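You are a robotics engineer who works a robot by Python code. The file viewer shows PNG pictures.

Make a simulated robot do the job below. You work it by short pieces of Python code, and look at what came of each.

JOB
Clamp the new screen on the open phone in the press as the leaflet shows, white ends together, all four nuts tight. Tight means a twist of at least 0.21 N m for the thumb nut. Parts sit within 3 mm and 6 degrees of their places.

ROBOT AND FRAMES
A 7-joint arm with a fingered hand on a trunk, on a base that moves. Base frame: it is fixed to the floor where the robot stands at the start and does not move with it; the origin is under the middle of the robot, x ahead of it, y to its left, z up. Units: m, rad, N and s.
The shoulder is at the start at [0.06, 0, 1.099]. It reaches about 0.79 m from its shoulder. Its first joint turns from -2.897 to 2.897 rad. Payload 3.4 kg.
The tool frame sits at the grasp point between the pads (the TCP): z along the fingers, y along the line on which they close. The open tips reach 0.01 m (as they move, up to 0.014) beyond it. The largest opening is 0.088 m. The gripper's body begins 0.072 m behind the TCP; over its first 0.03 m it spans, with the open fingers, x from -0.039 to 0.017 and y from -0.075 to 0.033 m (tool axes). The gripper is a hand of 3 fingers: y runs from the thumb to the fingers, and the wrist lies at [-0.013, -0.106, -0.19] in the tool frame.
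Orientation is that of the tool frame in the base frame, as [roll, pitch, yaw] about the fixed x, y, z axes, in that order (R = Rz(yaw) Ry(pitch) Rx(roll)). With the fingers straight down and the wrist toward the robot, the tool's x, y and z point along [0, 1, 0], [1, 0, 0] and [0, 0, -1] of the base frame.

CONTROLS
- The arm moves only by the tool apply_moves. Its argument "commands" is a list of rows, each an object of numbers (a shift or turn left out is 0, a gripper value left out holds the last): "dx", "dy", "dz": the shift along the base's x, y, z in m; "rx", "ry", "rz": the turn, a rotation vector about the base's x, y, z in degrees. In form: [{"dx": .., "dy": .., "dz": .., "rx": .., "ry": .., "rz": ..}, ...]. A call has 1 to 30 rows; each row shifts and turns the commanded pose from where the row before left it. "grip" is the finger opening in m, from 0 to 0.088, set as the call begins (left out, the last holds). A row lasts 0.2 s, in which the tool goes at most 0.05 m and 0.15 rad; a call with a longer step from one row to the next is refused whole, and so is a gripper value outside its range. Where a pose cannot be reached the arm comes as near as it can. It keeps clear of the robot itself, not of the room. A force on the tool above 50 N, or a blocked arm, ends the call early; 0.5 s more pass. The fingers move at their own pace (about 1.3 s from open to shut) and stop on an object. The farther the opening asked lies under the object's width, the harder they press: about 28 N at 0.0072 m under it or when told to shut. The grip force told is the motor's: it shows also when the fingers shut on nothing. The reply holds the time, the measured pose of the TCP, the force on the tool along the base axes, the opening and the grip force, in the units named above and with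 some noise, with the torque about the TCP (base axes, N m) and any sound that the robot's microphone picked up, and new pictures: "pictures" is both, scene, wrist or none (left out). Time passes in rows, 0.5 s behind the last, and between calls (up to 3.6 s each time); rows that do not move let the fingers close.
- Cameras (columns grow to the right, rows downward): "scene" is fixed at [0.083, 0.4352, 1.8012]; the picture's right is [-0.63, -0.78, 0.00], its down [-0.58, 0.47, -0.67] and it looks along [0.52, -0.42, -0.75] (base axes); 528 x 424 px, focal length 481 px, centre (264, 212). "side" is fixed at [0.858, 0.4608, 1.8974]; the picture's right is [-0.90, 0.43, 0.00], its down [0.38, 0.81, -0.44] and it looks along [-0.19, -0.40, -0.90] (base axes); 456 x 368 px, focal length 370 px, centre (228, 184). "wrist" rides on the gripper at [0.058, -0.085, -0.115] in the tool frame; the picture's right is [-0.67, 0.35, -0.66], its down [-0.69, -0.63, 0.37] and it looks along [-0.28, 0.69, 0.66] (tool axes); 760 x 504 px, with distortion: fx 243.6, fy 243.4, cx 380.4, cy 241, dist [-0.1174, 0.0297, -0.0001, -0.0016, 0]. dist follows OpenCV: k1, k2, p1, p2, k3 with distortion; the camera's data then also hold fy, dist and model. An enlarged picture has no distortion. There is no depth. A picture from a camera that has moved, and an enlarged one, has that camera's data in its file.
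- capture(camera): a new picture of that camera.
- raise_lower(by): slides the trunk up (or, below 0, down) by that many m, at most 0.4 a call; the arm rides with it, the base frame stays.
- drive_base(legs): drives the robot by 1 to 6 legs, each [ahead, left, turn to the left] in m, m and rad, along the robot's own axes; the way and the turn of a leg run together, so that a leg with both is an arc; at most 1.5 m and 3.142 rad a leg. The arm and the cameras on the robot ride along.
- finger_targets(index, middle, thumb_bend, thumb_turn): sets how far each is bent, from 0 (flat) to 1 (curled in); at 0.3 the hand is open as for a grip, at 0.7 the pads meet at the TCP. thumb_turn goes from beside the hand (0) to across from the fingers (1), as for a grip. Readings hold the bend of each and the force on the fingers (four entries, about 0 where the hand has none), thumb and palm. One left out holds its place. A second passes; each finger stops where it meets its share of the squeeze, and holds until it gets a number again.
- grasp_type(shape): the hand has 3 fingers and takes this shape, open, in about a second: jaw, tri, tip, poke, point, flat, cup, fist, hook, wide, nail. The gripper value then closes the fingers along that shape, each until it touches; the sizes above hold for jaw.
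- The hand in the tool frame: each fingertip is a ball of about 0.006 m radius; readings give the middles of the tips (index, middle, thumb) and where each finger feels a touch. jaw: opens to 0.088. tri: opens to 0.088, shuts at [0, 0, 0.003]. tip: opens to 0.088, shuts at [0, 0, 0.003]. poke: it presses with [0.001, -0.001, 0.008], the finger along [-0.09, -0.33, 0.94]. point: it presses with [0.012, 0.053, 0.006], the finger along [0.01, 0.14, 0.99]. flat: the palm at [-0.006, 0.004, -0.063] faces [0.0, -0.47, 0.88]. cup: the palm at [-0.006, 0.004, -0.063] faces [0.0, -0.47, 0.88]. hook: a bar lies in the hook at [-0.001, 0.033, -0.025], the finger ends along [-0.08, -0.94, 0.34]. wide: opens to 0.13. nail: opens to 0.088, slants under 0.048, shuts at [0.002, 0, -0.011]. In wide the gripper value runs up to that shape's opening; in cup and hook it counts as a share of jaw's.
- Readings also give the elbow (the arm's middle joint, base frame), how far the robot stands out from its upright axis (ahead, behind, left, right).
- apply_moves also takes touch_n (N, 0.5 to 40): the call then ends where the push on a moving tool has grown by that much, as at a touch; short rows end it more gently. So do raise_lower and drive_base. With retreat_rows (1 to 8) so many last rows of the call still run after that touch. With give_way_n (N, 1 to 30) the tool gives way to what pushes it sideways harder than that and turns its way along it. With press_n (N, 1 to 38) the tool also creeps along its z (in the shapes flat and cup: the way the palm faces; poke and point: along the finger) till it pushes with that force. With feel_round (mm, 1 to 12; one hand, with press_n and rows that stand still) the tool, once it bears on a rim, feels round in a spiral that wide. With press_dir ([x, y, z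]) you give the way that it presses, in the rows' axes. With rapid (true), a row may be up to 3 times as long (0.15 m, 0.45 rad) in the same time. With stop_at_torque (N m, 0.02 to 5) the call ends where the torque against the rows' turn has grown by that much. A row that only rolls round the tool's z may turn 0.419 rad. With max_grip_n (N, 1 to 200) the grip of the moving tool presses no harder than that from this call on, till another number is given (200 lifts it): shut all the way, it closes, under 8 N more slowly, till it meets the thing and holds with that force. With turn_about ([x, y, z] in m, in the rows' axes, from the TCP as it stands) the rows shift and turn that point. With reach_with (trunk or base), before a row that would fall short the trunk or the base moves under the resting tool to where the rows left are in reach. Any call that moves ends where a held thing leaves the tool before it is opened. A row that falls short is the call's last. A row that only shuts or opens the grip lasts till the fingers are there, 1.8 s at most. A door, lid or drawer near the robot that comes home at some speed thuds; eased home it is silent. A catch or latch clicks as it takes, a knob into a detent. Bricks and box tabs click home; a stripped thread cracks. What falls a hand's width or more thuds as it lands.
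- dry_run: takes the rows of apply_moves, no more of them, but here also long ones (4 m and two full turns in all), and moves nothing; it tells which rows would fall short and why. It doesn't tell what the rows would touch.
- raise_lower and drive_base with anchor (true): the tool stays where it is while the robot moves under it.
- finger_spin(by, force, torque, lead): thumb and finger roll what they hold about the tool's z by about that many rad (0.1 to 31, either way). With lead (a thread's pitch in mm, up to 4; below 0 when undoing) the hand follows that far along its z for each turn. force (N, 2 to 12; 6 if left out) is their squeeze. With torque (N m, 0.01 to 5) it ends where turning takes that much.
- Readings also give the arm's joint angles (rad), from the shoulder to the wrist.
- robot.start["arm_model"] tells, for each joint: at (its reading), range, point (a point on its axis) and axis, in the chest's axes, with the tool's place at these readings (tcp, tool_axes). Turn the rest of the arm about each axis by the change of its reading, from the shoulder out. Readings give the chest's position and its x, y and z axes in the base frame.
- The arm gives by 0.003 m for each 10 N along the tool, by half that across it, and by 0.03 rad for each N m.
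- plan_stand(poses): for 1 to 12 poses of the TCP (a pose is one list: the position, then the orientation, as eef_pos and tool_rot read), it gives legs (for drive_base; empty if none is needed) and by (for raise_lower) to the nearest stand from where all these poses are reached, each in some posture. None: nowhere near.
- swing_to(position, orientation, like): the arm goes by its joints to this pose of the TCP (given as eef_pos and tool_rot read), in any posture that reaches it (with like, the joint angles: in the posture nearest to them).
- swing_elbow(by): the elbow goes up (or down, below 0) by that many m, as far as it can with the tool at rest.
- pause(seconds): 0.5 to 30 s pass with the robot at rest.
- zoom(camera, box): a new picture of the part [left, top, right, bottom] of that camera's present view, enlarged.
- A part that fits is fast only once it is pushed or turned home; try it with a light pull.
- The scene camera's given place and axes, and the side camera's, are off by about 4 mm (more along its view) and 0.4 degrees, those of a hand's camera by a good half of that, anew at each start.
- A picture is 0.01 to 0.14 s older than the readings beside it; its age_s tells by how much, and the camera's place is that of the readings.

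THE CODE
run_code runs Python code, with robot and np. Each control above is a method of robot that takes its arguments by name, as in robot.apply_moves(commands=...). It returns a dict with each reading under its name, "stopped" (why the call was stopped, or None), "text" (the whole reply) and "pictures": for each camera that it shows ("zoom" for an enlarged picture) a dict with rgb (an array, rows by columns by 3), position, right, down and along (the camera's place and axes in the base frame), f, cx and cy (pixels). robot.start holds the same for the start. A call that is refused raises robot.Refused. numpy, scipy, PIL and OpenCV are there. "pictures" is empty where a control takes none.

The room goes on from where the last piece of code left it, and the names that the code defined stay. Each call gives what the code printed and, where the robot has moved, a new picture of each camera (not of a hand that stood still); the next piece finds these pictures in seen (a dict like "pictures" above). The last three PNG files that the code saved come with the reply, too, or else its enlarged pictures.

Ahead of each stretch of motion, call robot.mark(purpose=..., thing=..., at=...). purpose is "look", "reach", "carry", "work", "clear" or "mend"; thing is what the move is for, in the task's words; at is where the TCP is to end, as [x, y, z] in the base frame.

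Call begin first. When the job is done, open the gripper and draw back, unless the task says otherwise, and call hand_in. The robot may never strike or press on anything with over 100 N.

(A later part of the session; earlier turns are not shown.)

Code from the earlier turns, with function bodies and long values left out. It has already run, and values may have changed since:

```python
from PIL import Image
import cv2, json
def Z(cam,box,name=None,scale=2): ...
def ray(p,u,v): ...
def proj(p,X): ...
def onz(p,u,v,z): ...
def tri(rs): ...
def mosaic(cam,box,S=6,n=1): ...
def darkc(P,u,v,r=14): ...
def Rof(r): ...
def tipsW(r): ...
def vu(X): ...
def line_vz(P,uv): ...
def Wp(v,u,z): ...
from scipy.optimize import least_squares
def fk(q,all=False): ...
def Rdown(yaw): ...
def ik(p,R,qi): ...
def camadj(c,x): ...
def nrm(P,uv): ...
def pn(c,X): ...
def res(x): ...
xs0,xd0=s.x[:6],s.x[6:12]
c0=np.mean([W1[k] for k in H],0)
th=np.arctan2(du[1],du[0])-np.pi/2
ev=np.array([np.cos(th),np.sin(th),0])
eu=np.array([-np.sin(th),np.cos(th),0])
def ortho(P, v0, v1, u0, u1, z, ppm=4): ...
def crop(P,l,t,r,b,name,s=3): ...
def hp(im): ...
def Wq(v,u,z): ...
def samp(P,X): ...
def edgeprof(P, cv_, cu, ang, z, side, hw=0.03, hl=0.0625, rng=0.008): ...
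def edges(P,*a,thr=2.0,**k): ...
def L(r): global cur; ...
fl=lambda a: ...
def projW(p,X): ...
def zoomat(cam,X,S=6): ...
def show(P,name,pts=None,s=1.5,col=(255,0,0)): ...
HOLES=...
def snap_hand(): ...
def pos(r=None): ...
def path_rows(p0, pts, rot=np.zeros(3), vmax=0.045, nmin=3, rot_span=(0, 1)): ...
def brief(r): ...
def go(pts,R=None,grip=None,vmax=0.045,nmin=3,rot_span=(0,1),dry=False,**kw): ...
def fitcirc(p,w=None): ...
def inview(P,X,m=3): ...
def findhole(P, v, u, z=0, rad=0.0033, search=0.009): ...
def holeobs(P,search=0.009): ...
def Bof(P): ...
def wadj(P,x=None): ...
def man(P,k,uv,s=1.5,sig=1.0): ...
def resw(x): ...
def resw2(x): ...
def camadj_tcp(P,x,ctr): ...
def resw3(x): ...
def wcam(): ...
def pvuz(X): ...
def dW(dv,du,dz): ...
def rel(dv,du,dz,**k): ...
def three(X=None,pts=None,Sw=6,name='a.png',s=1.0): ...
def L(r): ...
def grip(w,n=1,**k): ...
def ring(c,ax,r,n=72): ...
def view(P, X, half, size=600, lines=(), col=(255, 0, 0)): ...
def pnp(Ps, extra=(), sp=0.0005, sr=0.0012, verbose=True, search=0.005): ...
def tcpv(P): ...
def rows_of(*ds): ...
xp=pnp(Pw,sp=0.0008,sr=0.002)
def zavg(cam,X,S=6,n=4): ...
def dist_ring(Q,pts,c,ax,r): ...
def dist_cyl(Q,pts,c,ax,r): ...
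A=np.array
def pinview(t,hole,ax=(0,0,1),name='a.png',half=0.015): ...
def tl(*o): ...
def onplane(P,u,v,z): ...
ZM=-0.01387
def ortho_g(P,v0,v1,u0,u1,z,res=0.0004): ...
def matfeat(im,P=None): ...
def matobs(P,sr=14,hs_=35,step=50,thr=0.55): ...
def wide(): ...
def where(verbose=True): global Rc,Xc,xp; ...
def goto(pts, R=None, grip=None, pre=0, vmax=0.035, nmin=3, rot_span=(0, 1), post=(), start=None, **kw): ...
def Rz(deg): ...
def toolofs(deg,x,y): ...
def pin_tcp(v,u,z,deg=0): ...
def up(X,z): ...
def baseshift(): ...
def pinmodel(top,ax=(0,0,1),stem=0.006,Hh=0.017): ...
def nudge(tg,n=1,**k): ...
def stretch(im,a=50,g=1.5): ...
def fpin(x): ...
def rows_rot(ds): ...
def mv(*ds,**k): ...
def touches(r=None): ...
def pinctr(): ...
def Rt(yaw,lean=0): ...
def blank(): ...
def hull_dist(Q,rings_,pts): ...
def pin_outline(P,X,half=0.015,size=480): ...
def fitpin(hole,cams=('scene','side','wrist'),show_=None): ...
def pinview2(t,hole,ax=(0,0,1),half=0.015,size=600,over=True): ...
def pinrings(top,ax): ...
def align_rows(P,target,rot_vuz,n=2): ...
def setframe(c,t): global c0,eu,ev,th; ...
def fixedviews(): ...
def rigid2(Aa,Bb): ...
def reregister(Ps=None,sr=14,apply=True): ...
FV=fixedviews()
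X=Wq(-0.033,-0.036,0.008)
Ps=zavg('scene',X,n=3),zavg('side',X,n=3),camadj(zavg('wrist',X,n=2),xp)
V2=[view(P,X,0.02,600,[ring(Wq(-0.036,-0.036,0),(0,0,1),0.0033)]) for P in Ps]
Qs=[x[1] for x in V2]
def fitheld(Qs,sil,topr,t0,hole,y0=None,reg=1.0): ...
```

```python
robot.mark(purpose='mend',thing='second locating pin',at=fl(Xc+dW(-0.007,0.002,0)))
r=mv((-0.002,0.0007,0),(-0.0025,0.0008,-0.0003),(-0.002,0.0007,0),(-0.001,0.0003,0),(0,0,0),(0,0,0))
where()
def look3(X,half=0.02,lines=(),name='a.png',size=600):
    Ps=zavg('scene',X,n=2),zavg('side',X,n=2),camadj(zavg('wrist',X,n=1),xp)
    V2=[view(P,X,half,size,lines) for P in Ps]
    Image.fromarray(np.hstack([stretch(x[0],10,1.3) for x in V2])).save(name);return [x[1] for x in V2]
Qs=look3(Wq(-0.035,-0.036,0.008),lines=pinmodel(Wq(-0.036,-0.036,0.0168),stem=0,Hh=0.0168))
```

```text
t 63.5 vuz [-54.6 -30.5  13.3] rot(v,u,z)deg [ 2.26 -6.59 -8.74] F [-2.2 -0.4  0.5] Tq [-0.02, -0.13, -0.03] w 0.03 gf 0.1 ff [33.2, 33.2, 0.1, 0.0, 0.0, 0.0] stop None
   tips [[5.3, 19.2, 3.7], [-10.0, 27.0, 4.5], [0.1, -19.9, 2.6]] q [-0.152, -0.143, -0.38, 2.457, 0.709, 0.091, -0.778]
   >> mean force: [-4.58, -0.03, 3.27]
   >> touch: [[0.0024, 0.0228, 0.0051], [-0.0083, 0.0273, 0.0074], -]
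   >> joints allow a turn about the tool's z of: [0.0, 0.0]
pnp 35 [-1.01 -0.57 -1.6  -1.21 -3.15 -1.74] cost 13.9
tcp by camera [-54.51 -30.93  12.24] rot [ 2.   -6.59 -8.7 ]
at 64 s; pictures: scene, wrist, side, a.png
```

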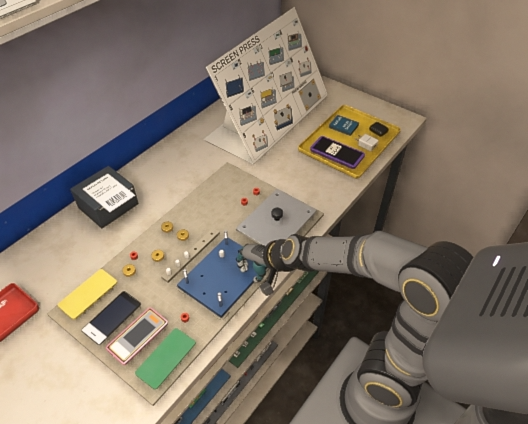

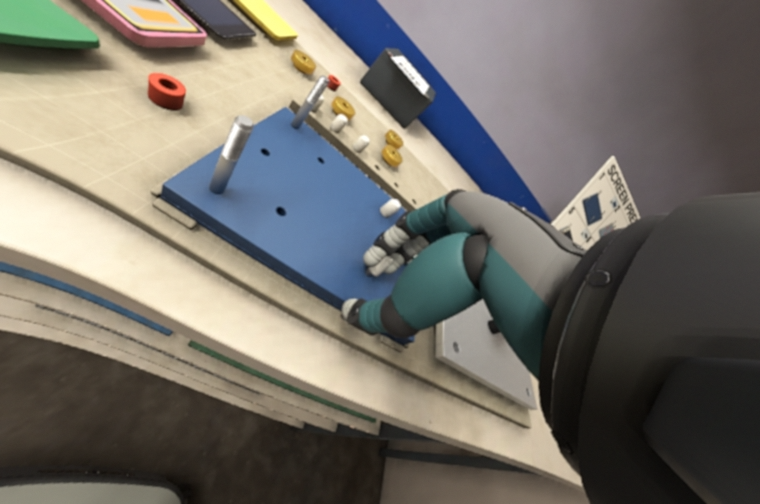

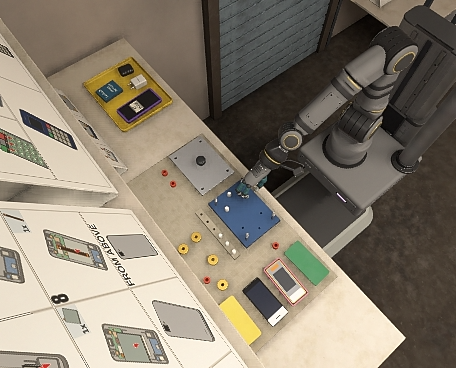

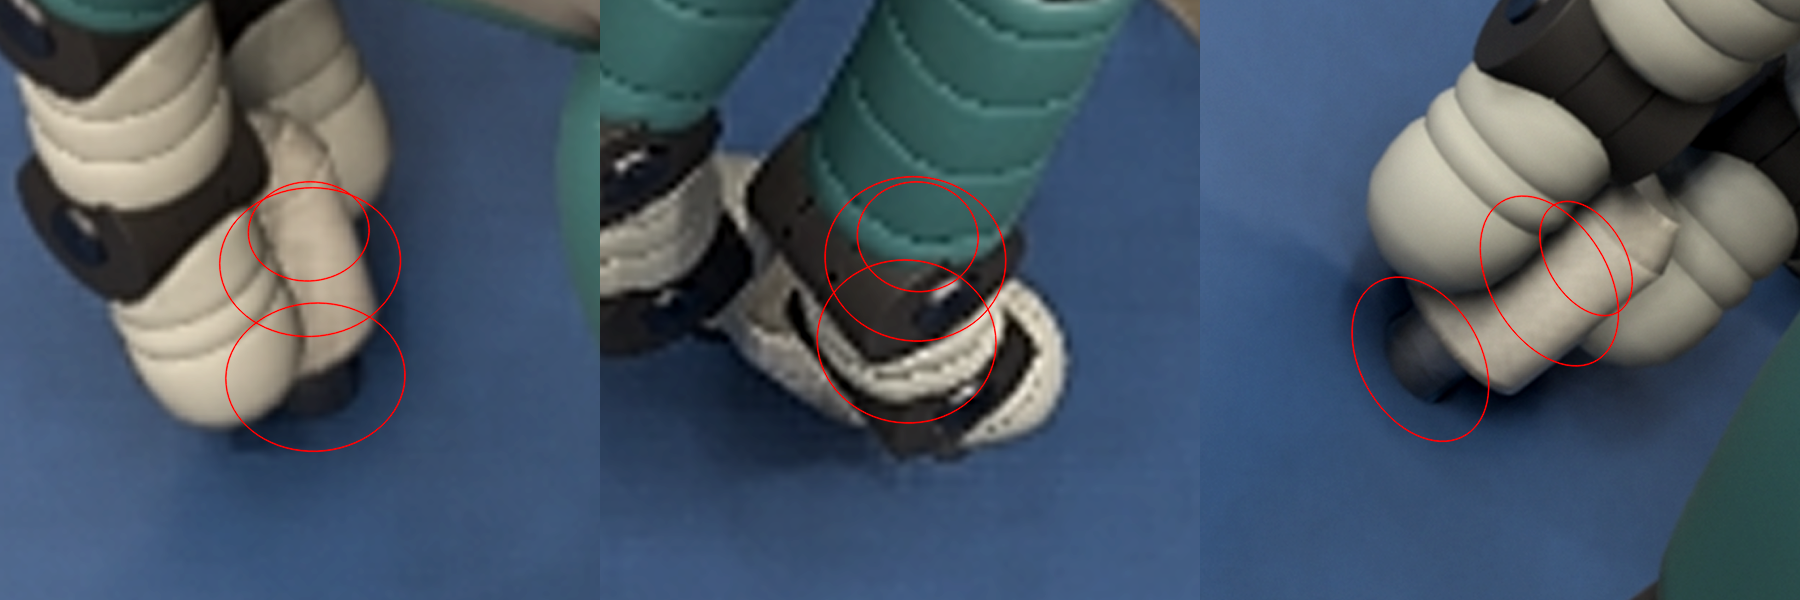

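```python
r=mv((-0.002,0.0005,-0.0003),(-0.002,0.0005,-0.0003),(-0.002,0.0005,-0.0002),(0,0,0),(0,0,0))
where()
Qs=look3(Wq(-0.035,-0.036,0.008),lines=pinmodel(Wq(-0.036,-0.036,0.0168),stem=0,Hh=0.0168))
```

```text
t 65.2 vuz [-60.7 -29.6  10.1] rot(v,u,z)deg [ 2.17 -6.29 -8.73] F [-1.2 -1.9  0.6] Tq [0.0, -0.03, -0.1] w 0.0323 gf 0.1 ff [2.2, 1.8, 0.1, 0.1, 0.0, 0.0] stop None
   tips [[5.6, 13.0, 1.6], [-9.6, 33.0, 5.0], [0.1, -19.9, 2.6]] q [-0.127, -0.161, -0.356, 2.482, 0.688, 0.086, -0.759]
   >> mean force: [-0.94, -2.41, 1.43]
   >> touch: [[0.0021, 0.025, -0.005], [-0.0063, 0.0292, 0.0046], -]
   >> joints allow a turn about the tool's z of: [0.0, 0.0]
pnp 37 [-0.89 -0.29 -0.89 -2.43 -0.56 -1.12] cost 12.3
tcp by camera [-60.75 -29.26  10.03] rot [ 1.99 -6.33 -8.71]
at 65 s; pictures: scene, wrist, side, a.png
```

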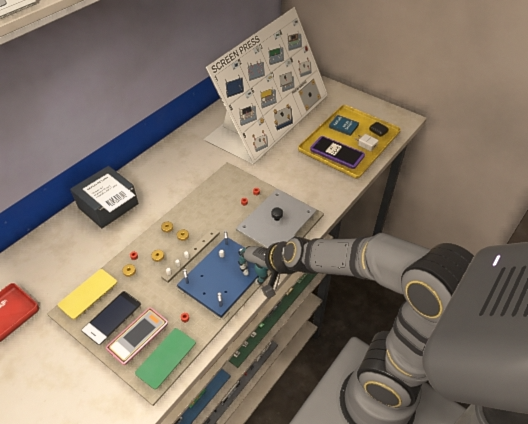

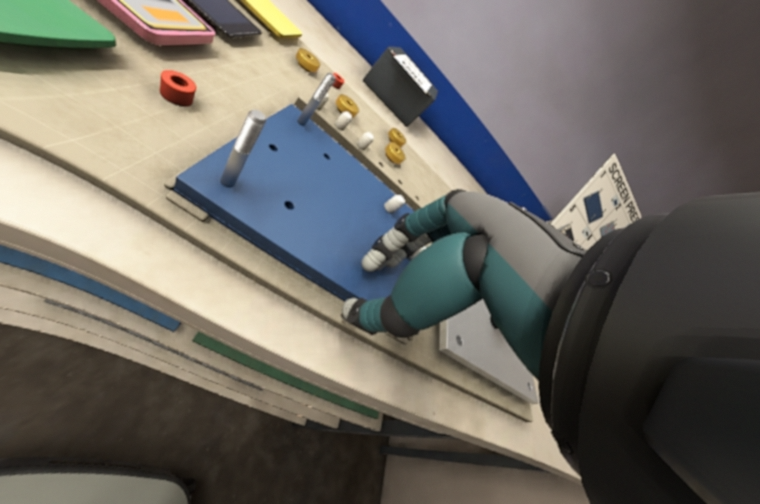

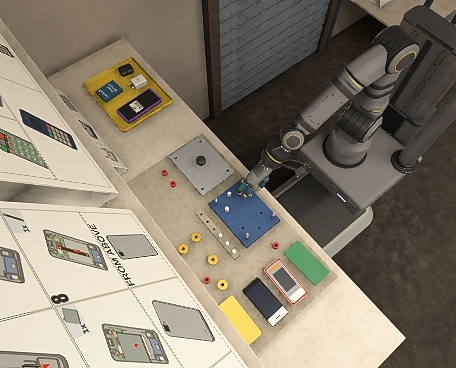

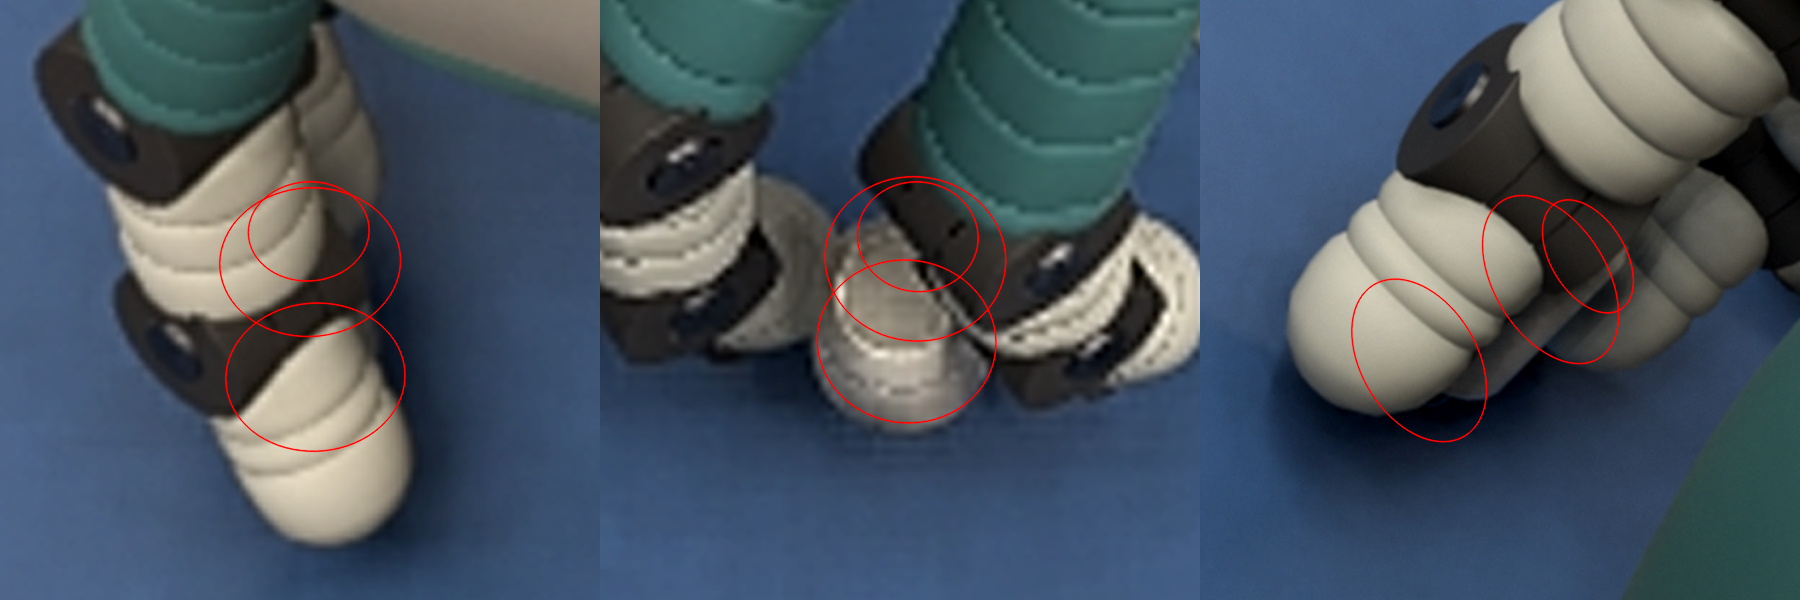

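```python
print(cur['bend'])
r=L(robot.finger_targets(index=0.76,middle=0.36));brief(r);print(r['bend'])
where()
Qs=look3(Wq(-0.035,-0.036,0.008),lines=pinmodel(Wq(-0.036,-0.036,0.0168),stem=0,Hh=0.0168))
```

```text
[0.65, 0.45, 0.57, 1.0]
t 66.3 vuz [-59.8 -28.8   9.6] rot(v,u,z)deg [ 2.18 -6.35 -8.56] F [-0.3 -0.3  0.3] Tq [0.03, 0.0, 0.02] w 0.012 gf 0.0 ff [0.1, 0.1, 0.0, 0.0, 0.0, 0.0] stop None
   tips [[5.4, 5.9, 0.2], [-9.3, 43.6, 3.5], [0.1, -19.9, 2.6]] q [-0.131, -0.161, -0.358, 2.48, 0.689, 0.087, -0.761]
   >> mean force: [-0.28, -0.46, 0.11]
[0.71, 0.36, 0.57, 1.0]
pnp 37 [-0.33  1.28 -0.33 -2.65 -1.41 -2.14] cost 14.4
tcp by camera [-60.16 -28.76  10.17] rot [ 2.02 -6.33 -8.58]
at 66 s; pictures: scene, wrist, side, a.png
```

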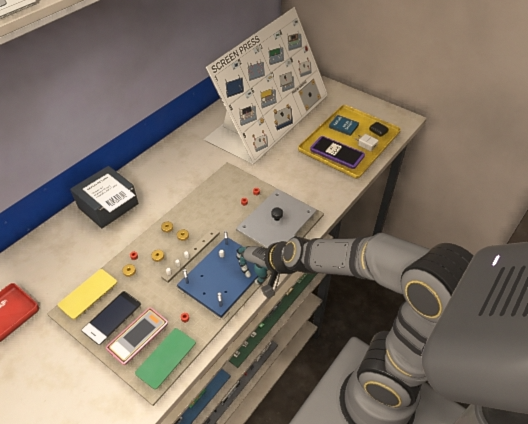

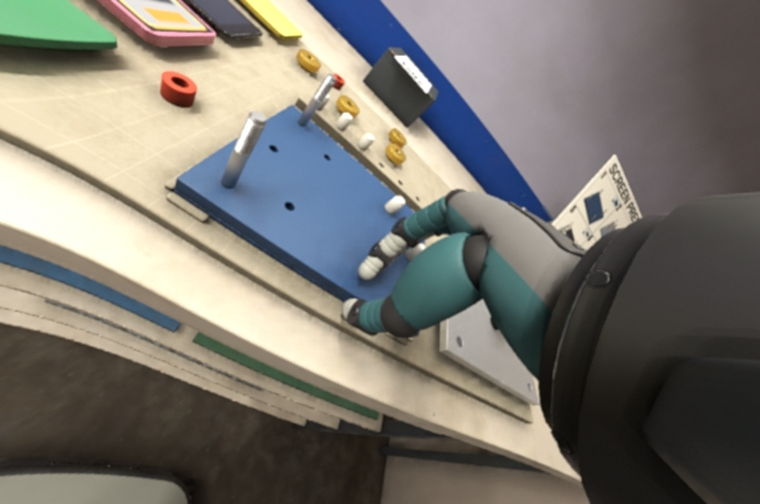

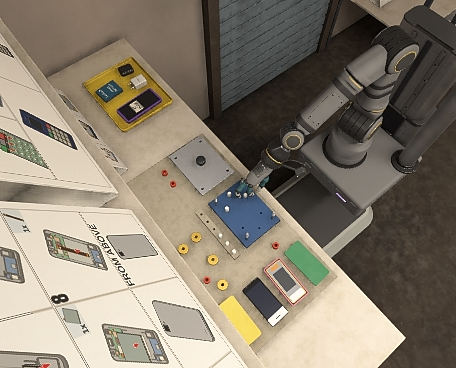

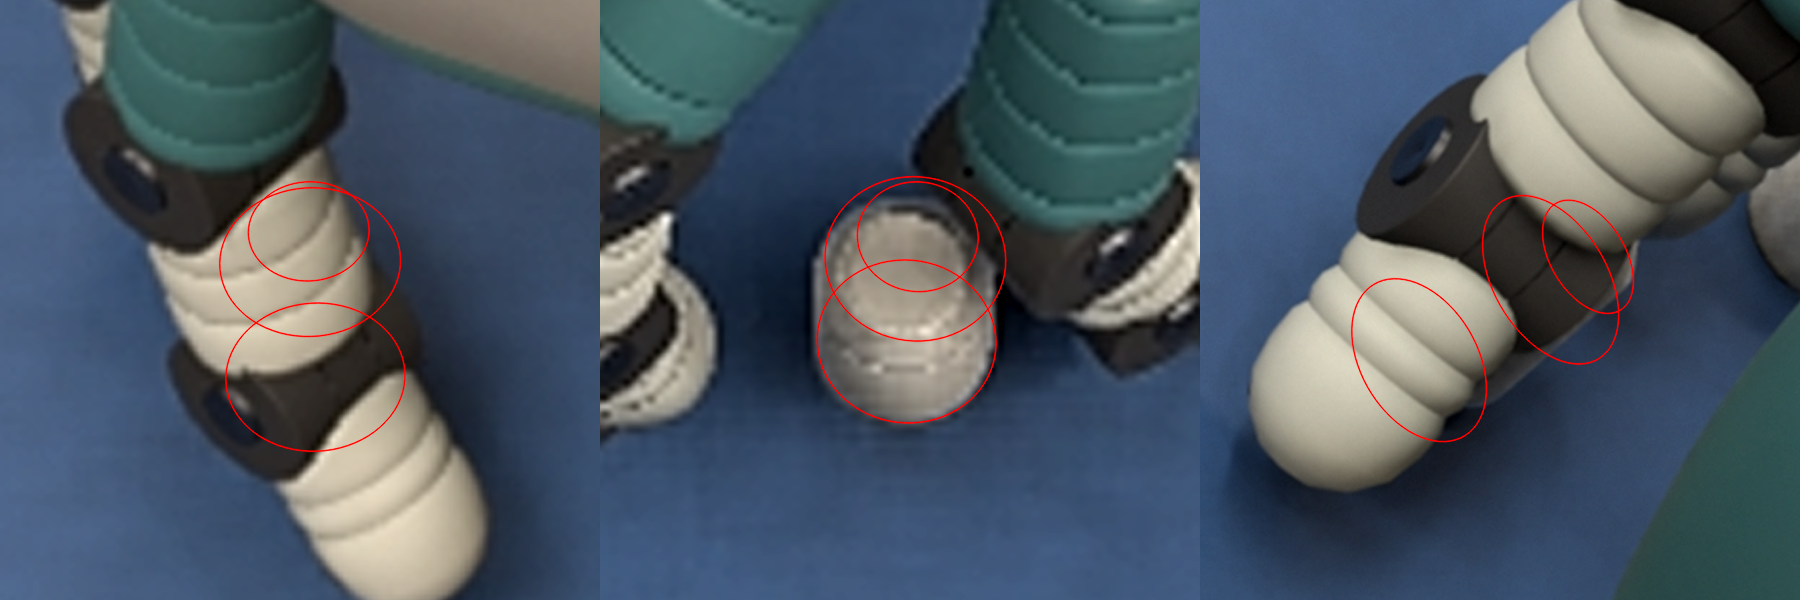

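```python
tg=Xc+dW(0.004,0.0,0.026)
goto([Xc+dW(-0.001,0,0.012),tg],Rt(-8,-2),vmax=0.015,rot_span=(0.4,1))
reregister(sr=8);baseshift();where()
x2,i2=fitpin(HOLES['h_nm']);x3,i3=fitpin(HOLES['h_m']);x1,i1=fitpin(HOLES['h_xm'])
Image.fromarray(np.hstack(i2+i3)).save('a.png')
```

```text
t 67.6 vuz [-56.  -28.4  37.4] rot(v,u,z)deg [-0.13 -1.86 -7.96] F [ 0.9 -0.3  0.2] Tq [0.02, -0.01, 0.01] w 0.012 gf 0.1 ff [0.0, 0.0, 0.0, 0.1, 0.0, 0.0] stop None
   tips [[5.4, 5.9, 0.2], [-9.1, 43.0, 2.8], [0.1, -19.9, 2.6]] q [0.3, -0.178, 0.093, 2.368, 0.246, 0.281, -0.293]
   >> joints allow a turn about the tool's z of: [0.0, 0.0]
mat shift [-0.08  0.  ] deg -0.001 n 217 217 err 0.33
[('sc', 'h_xp', [0.12, 0.23]), ('sc', 'h_np', [0.23, 0.16]), ('sc', 'h_p', [0.18, 0.11]), ('sc', 'h_xp', [0.13, 0.24]), ('sc', 'h_np', [0.24, 0.18]), ('sc', 'h_p', [0.15, 0.14]), ('si', 'h_xp', [0.12, 0.05]), ('si', 'h_np', [0.16, 0.14]), ('si', 'h_p', [0.14, 0.02]), ('si', 'h_xp', [0.1, 0.09]), ('si', 'h_np', [0.21, 0.11]), ('si', 'h_p', [0.16, 0.03])]
pnp 46 [-1.22  0.02 -0.93 -4.14 -2.46 -1.29] cost 18.8
tcp by camera [-56.3  -28.6   36.47] rot [-0.19 -1.94 -8.04]
pin foot [-35.24 -35.43   2.65] lean deg [8.7 5. ] shoulder [-33.19 -34.25] n [100, 73, 65] rms 21.0
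pin foot [  1.64 -66.72   5.95] lean deg [1.  0.4] shoulder [  1.86 -66.63] n [94, 14] rms 5.1
pin foot [ 36.27 -36.28   0.3 ] lean deg [1.5 0.3] shoulder [ 36.63 -36.21] n [116, 114, 89] rms 3.7
at 68 s; pictures: scene, wrist, side, a.png
```

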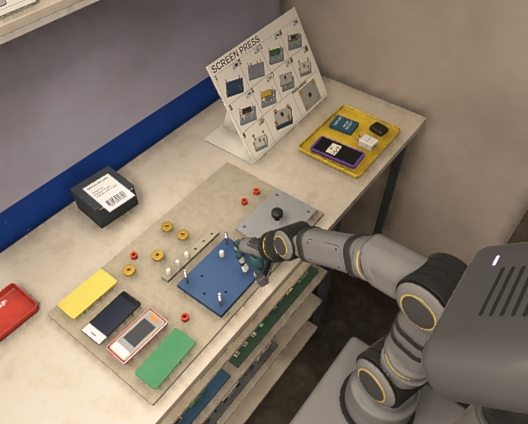

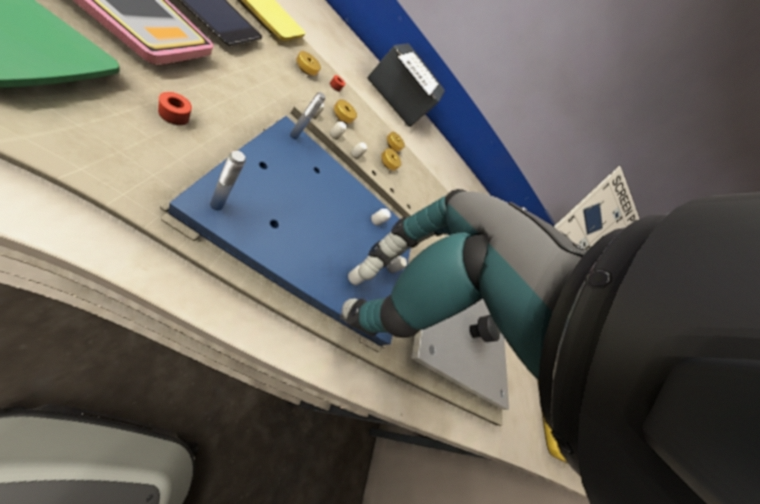

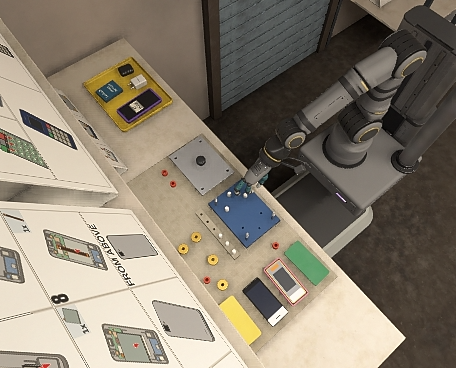

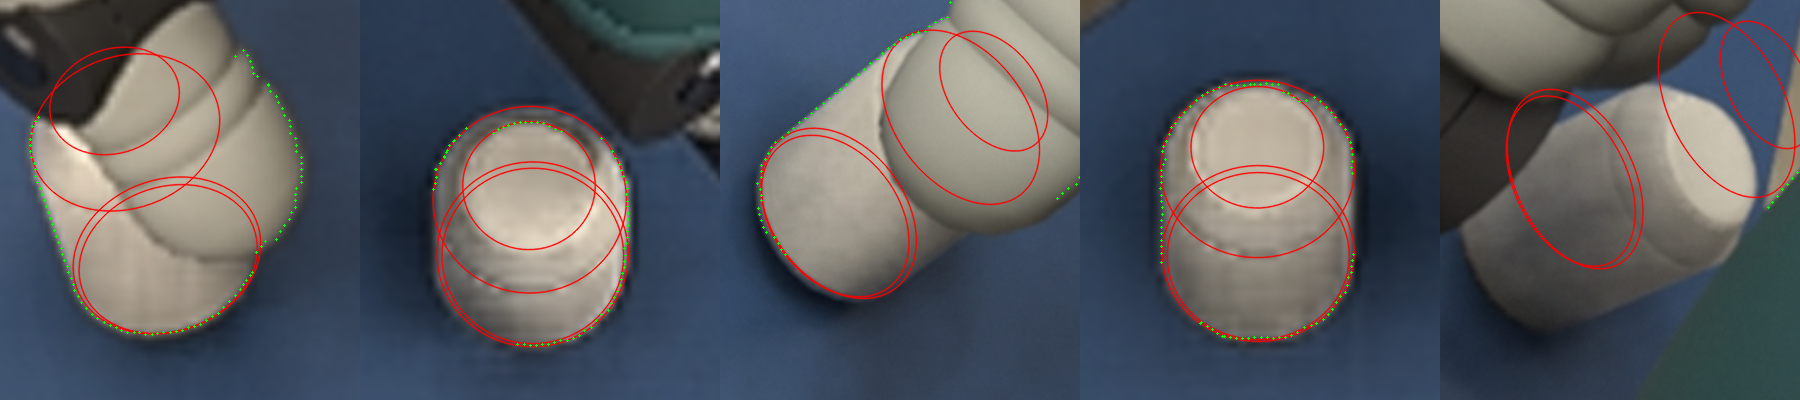

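```python
r=L(robot.grasp_type(shape='poke'));brief(r);print(r['bend'])
where()
X=Wq(-0.035,-0.036,0.010)
Qs=look3(X,half=0.015)
```

```text
t 69.2 vuz [-56.  -28.4  37.3] rot(v,u,z)deg [ 0.1  -1.88 -8.08] F [-0.4 -0.2  0.3] Tq [0.03, 0.04, 0.01] w 0.0 gf 0.0 ff [0.0, 0.0, 0.0, 0.1, 0.0, 0.1] stop None
   tips [[0.9, 5.7, 4.3], [-6.9, -1.7, -37.5], [10.0, 1.5, -32.0]] q [0.298, -0.178, 0.091, 2.368, 0.248, 0.281, -0.293]
[0.65, 0.91, 1.0, 0.92]
pnp 48 [-1.05  0.18 -0.79 -4.54 -2.15 -1.48] cost 19.4
tcp by camera [-56.26 -28.6   36.49] rot [-0.18 -1.94 -8.08]
at 69 s; pictures: scene, wrist, side, a.png
```

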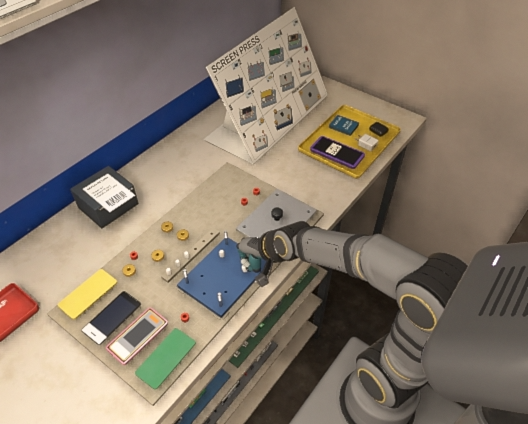

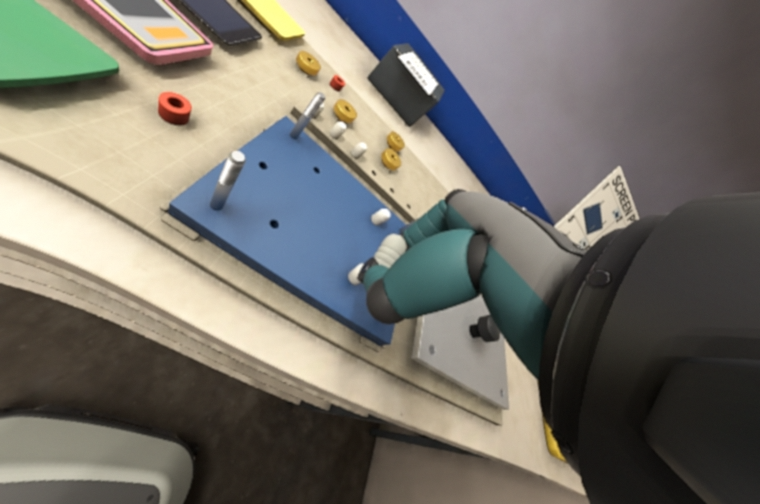

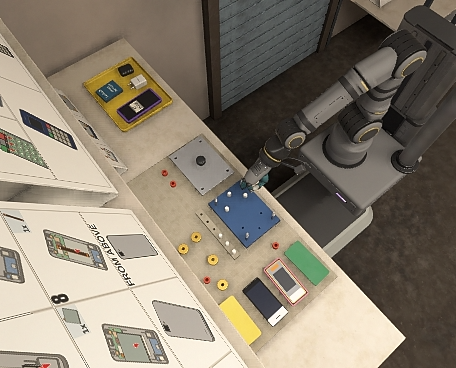

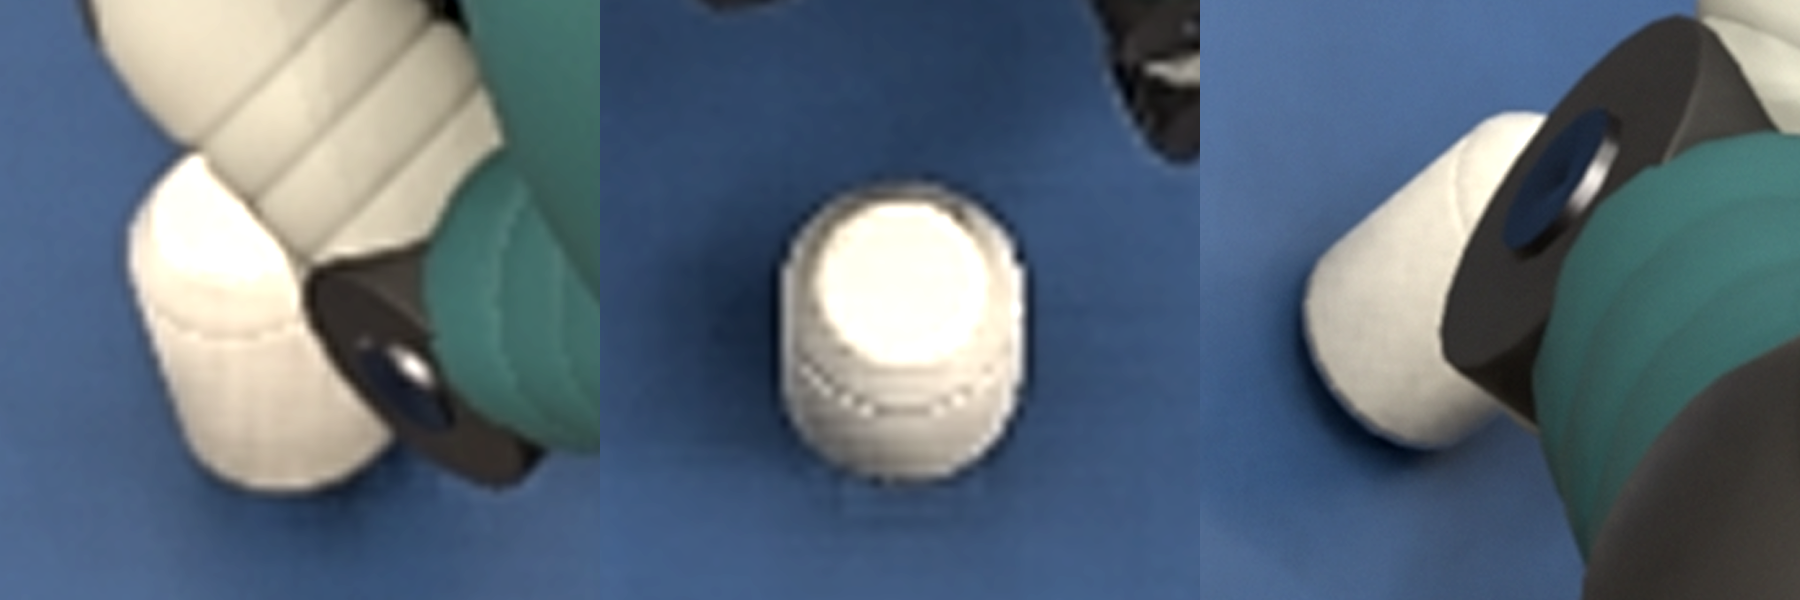

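```python
top,ax=fitheld(Qs,[[(128,255),(145,320),(180,445),(230,485),(290,492),(350,472),(390,440),(160,180)],[(182,330),(425,330),(300,482),(215,440),(390,440),(300,183)],[(105,310),(115,265),(200,190),(290,122),(330,112),(150,410),(230,448),(290,420)]],[[],[(222,285),(385,285),(303,203),(303,362)],[]],Wq(-0.033,-0.034,0.019),HOLES['h_nm'],reg=0.1)
tipi=Xc+Rc@np.array(cur['fingertips'][0])
Image.open('a.png').save('b.png')
Qs=look3(tipi,half=0.015,lines=[ring(tipi,ray(P,*proj(P,tipi))[1],0.006) for P in Qs[2:]],size=420)
```

```text
top [-32.79 -33.88  18.9 ] lean [8.3 5.4] foot [-35.21 -35.45   2.35] tip [-36.34 -36.18  -5.33] res [ 0.  0.  1.  1. 10.  4.  1. -2. -2.  2.  1.  2.  0. -2. -4. -1. -0.  1.  0.  2. -1. -1. -2. -6. -1.  1.  2.  0.]
at 69 s; pictures: b.png, a.png
```

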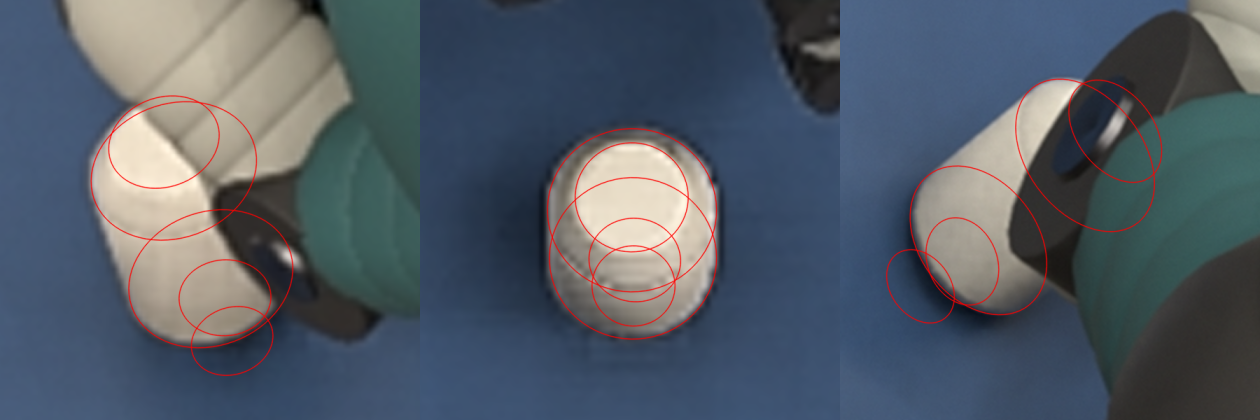

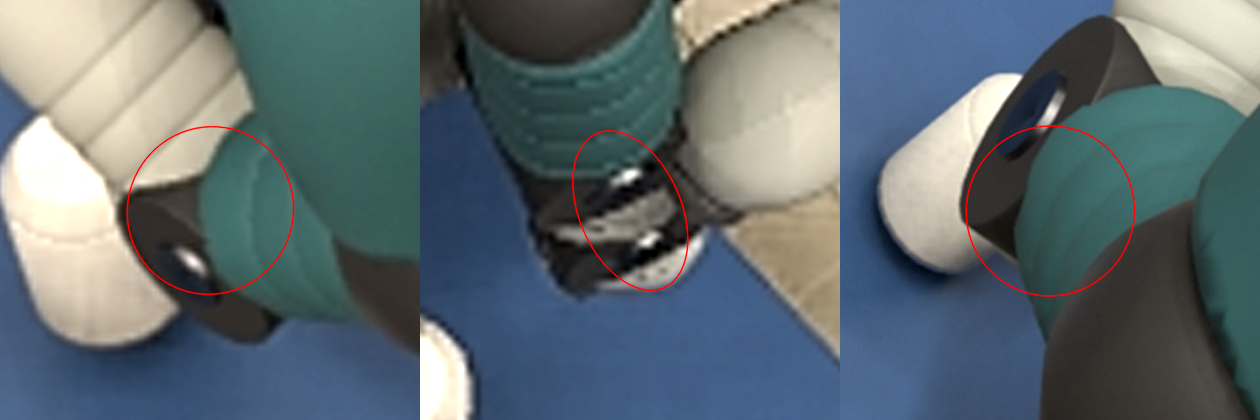

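```python
ball=top+0.006*ax+dW(-0.0003,-0.0002,0)
tg=ball-Rc@np.array(cur['fingertips'][0])
robot.mark(purpose='mend',thing='second locating pin',at=fl(tg+dW(-0.0036,-0.0023,-0.003)))
goto([up(tg,pvuz(Xc)[2]),tg+[0,0,0.0025]],vmax=0.012)
where()
d=pvuz(tg)-pvuz(Xc);print(d*1000)
r=mv((d[0],d[1],-0.001),(0,0,-0.0015),(0,0,-0.0015),(0,0,-0.0015),(0,0,-0.001),touch_n=3)
where();print(pvuz(Xc+Rc@np.array(cur['fingertips'][0]))*1000)
Qs=look3(X,half=0.015,lines=pinmodel(Wq(-0.036,-0.036,0.0168),stem=0,Hh=0.0168),size=480)
```

```text
t 70.3 vuz [-38.1 -33.7  30.8] rot(v,u,z)deg [ 0.1  -1.82 -8.08] F [0.9 0.2 0.6] Tq [-0.02, 0.0, -0.02] w 0.0 gf 0.0 ff [0.0, 0.0, 0.1, 0.0, 0.0, 0.1] stop None
   tips [[2.1, 0.0, 2.1], [-8.5, -3.0, -39.4], [5.1, -2.4, -34.0]] q [0.3, -0.093, 0.091, 2.304, 0.243, 0.264, -0.293]
   >> joints allow a turn about the tool's z of: [0.0, 0.0]
pnp 44 [-1.7   0.59 -1.33 -3.52 -2.44 -1.44] cost 21.2
tcp by camera [-38.13 -33.66  31.16] rot [-0.16 -1.82 -8.07]
[ 0.0006  0.0808 -2.2464]
t 71.6 vuz [-38.3 -33.4  27. ] rot(v,u,z)deg [ 0.1  -1.88 -8.08] F [ 0.9 -1.2  2.2] Tq [0.0, -0.03, 0.02] w 0.0 gf 0.1 ff [1.5, 0.0, 0.1, 0.0, 0.0, 0.0] stop None
   tips [[2.0, -1.0, 1.7], [-8.5, -3.0, -39.4], [5.1, -2.4, -34.0]] q [0.295, -0.084, 0.087, 2.316, 0.255, 0.241, -0.305]
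   >> touch: [[0.0006, 0.0012, 0.0082], -, -]
   >> joints allow a turn about the tool's z of: [0.0, 0.0]
pnp 43 [-0.11  1.2  -1.31 -2.63 -1.58 -1.94] cost 18.2
tcp by camera [-38.67 -33.34  25.96] rot [-0.17 -2.   -8.11]
[-39.3166 -31.2244  24.2245]
at 72 s; pictures: scene, wrist, side, a.png
```

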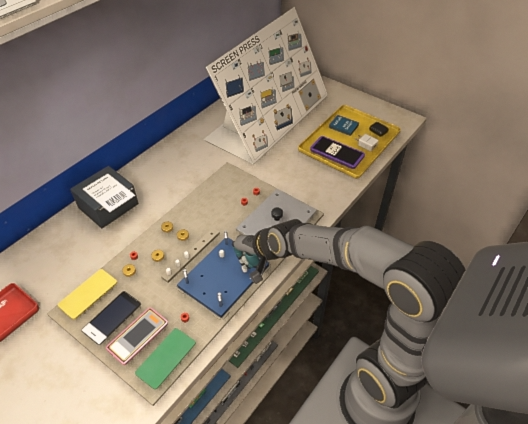

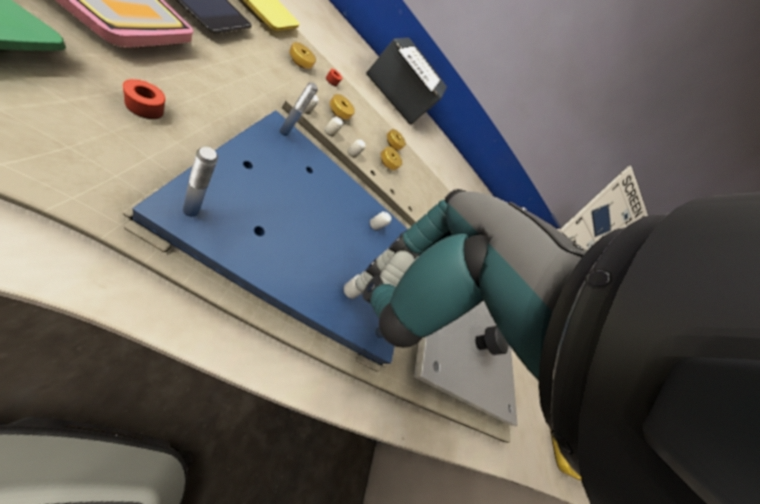

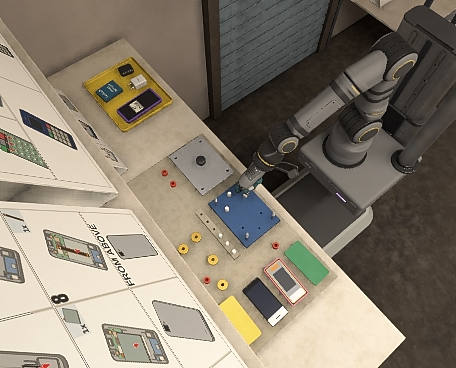

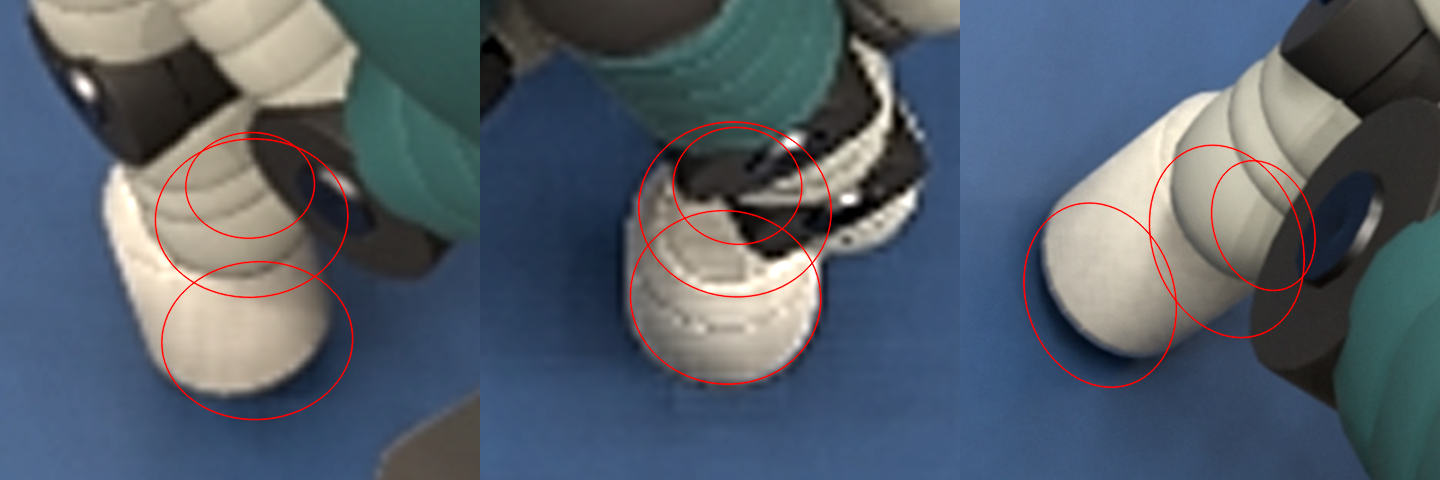

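```python
tg=ball-Rc@np.array([0.0021,0.0,0.0021])
d=pvuz(tg)-pvuz(Xc);print(d*1000)
r=mv((0.0005,0,0.003),(d[0]*0.5,d[1]*0.5,0.0008),(d[0]*0.5-0.0005,d[1]*0.5,0),(0,0,-0.001),(0,0,-0.0015),(0,0,-0.0015),(0,0,-0.001))
where();print(pvuz(Xc+Rc@np.array(cur['fingertips'][0]))*1000,[pvuz(Xc+Rc@np.array(p))*1000 for p in touches() if p])
Qs=look3(X,half=0.015,lines=pinmodel(Wq(-0.036,-0.036,0.0168),stem=0,Hh=0.0168),size=480)
```

```text
[ 6.0786 -2.2484  0.9537]
t 73.6 vuz [-31.1 -36.6  24.9] rot(v,u,z)deg [ 0.1  -1.88 -8.08] F [ 0.4 -0.6  1.9] Tq [0.0, -0.01, 0.0] w 0.0 gf 0.0 ff [2.8, 0.1, 0.1, 0.1, 0.0, 0.0] stop None
   tips [[2.0, -1.0, 1.7], [-8.5, -3.0, -39.4], [5.1, -2.4, -34.0]] q [0.295, -0.056, 0.082, 2.292, 0.264, 0.237, -0.321]
   >> touch: [[0.0009, 0.0003, 0.0069], -, -]
   >> joints allow a turn about the tool's z of: [0.0, 0.0]
pnp 40 [-0.48  0.94 -0.89 -2.5  -2.75 -1.18] cost 17.4
tcp by camera [-32.44 -36.39  24.52] rot [-0.17 -2.02 -8.11]
[-33.0914 -34.281   22.7807] [array([-31.7783, -35.5813,  17.6304])]
at 74 s; pictures: scene, wrist, side, a.png
```

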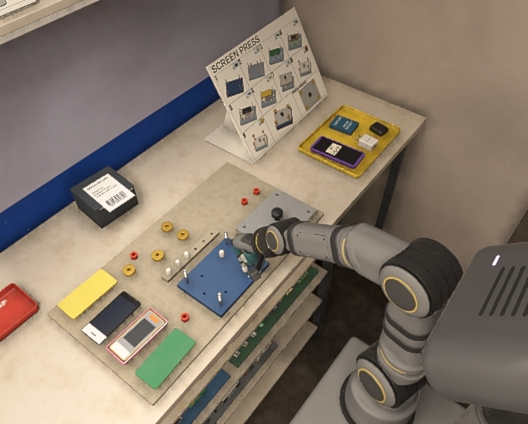

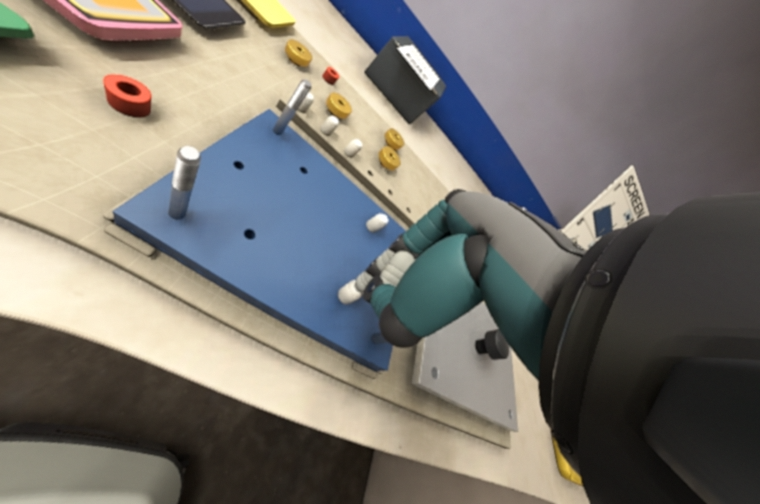

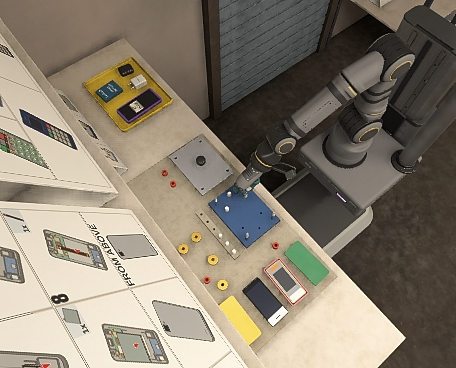

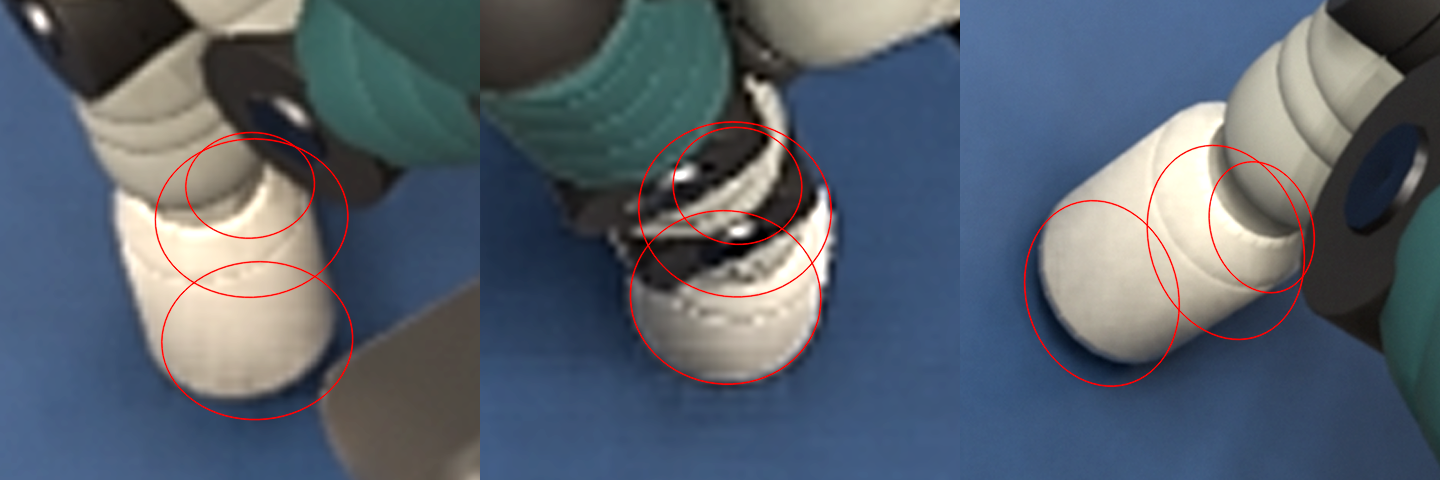

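```python
r=mv((-0.001,-0.0006,-0.001),(-0.001,-0.0007,-0.001),(-0.001,-0.0006,-0.001),(0,0,-0.001),(0,0,-0.001),(0,0,0),(0,0,0))
where();print(pvuz(Xc+Rc@np.array(cur['fingertips'][0]))*1000,[pvuz(Xc+Rc@np.array(p))*1000 for p in touches() if p])
Qs=look3(X,half=0.015,lines=pinmodel(Wq(-0.036,-0.036,0.0168),stem=0,Hh=0.0168),size=480)
```

```text
t 75.1 vuz [-34.  -37.6  21.2] rot(v,u,z)deg [ 0.2  -2.12 -7.97] F [ 1.6 -1.   6.8] Tq [0.02, -0.02, 0.02] w 0.0 gf 0.0 ff [7.6, 0.0, 0.0, 0.0, 0.1, 0.0] stop None
   tips [[1.5, 0.8, 2.7], [-8.5, -3.0, -39.4], [5.1, -2.4, -34.0]] q [0.29, -0.059, 0.07, 2.304, 0.295, 0.227, -0.356]
   >> mean force: [1.03, 0.09, 7.77]
   >> touch: [[0.0017, 0.0022, 0.0065], -, -]
   >> joints allow a turn about the tool's z of: [0.0, 0.0]
pnp 39 [ 0.07  0.8  -0.92 -3.8  -2.87 -1.4 ] cost 18.3
tcp by camera [-34.91 -38.1   22.43] rot [-0.17 -2.18 -8.14]
[-33.8019 -36.7413  19.7628] [array([-32.2452, -36.7631,  16.019 ])]
at 75 s; pictures: scene, wrist, side, a.png
```

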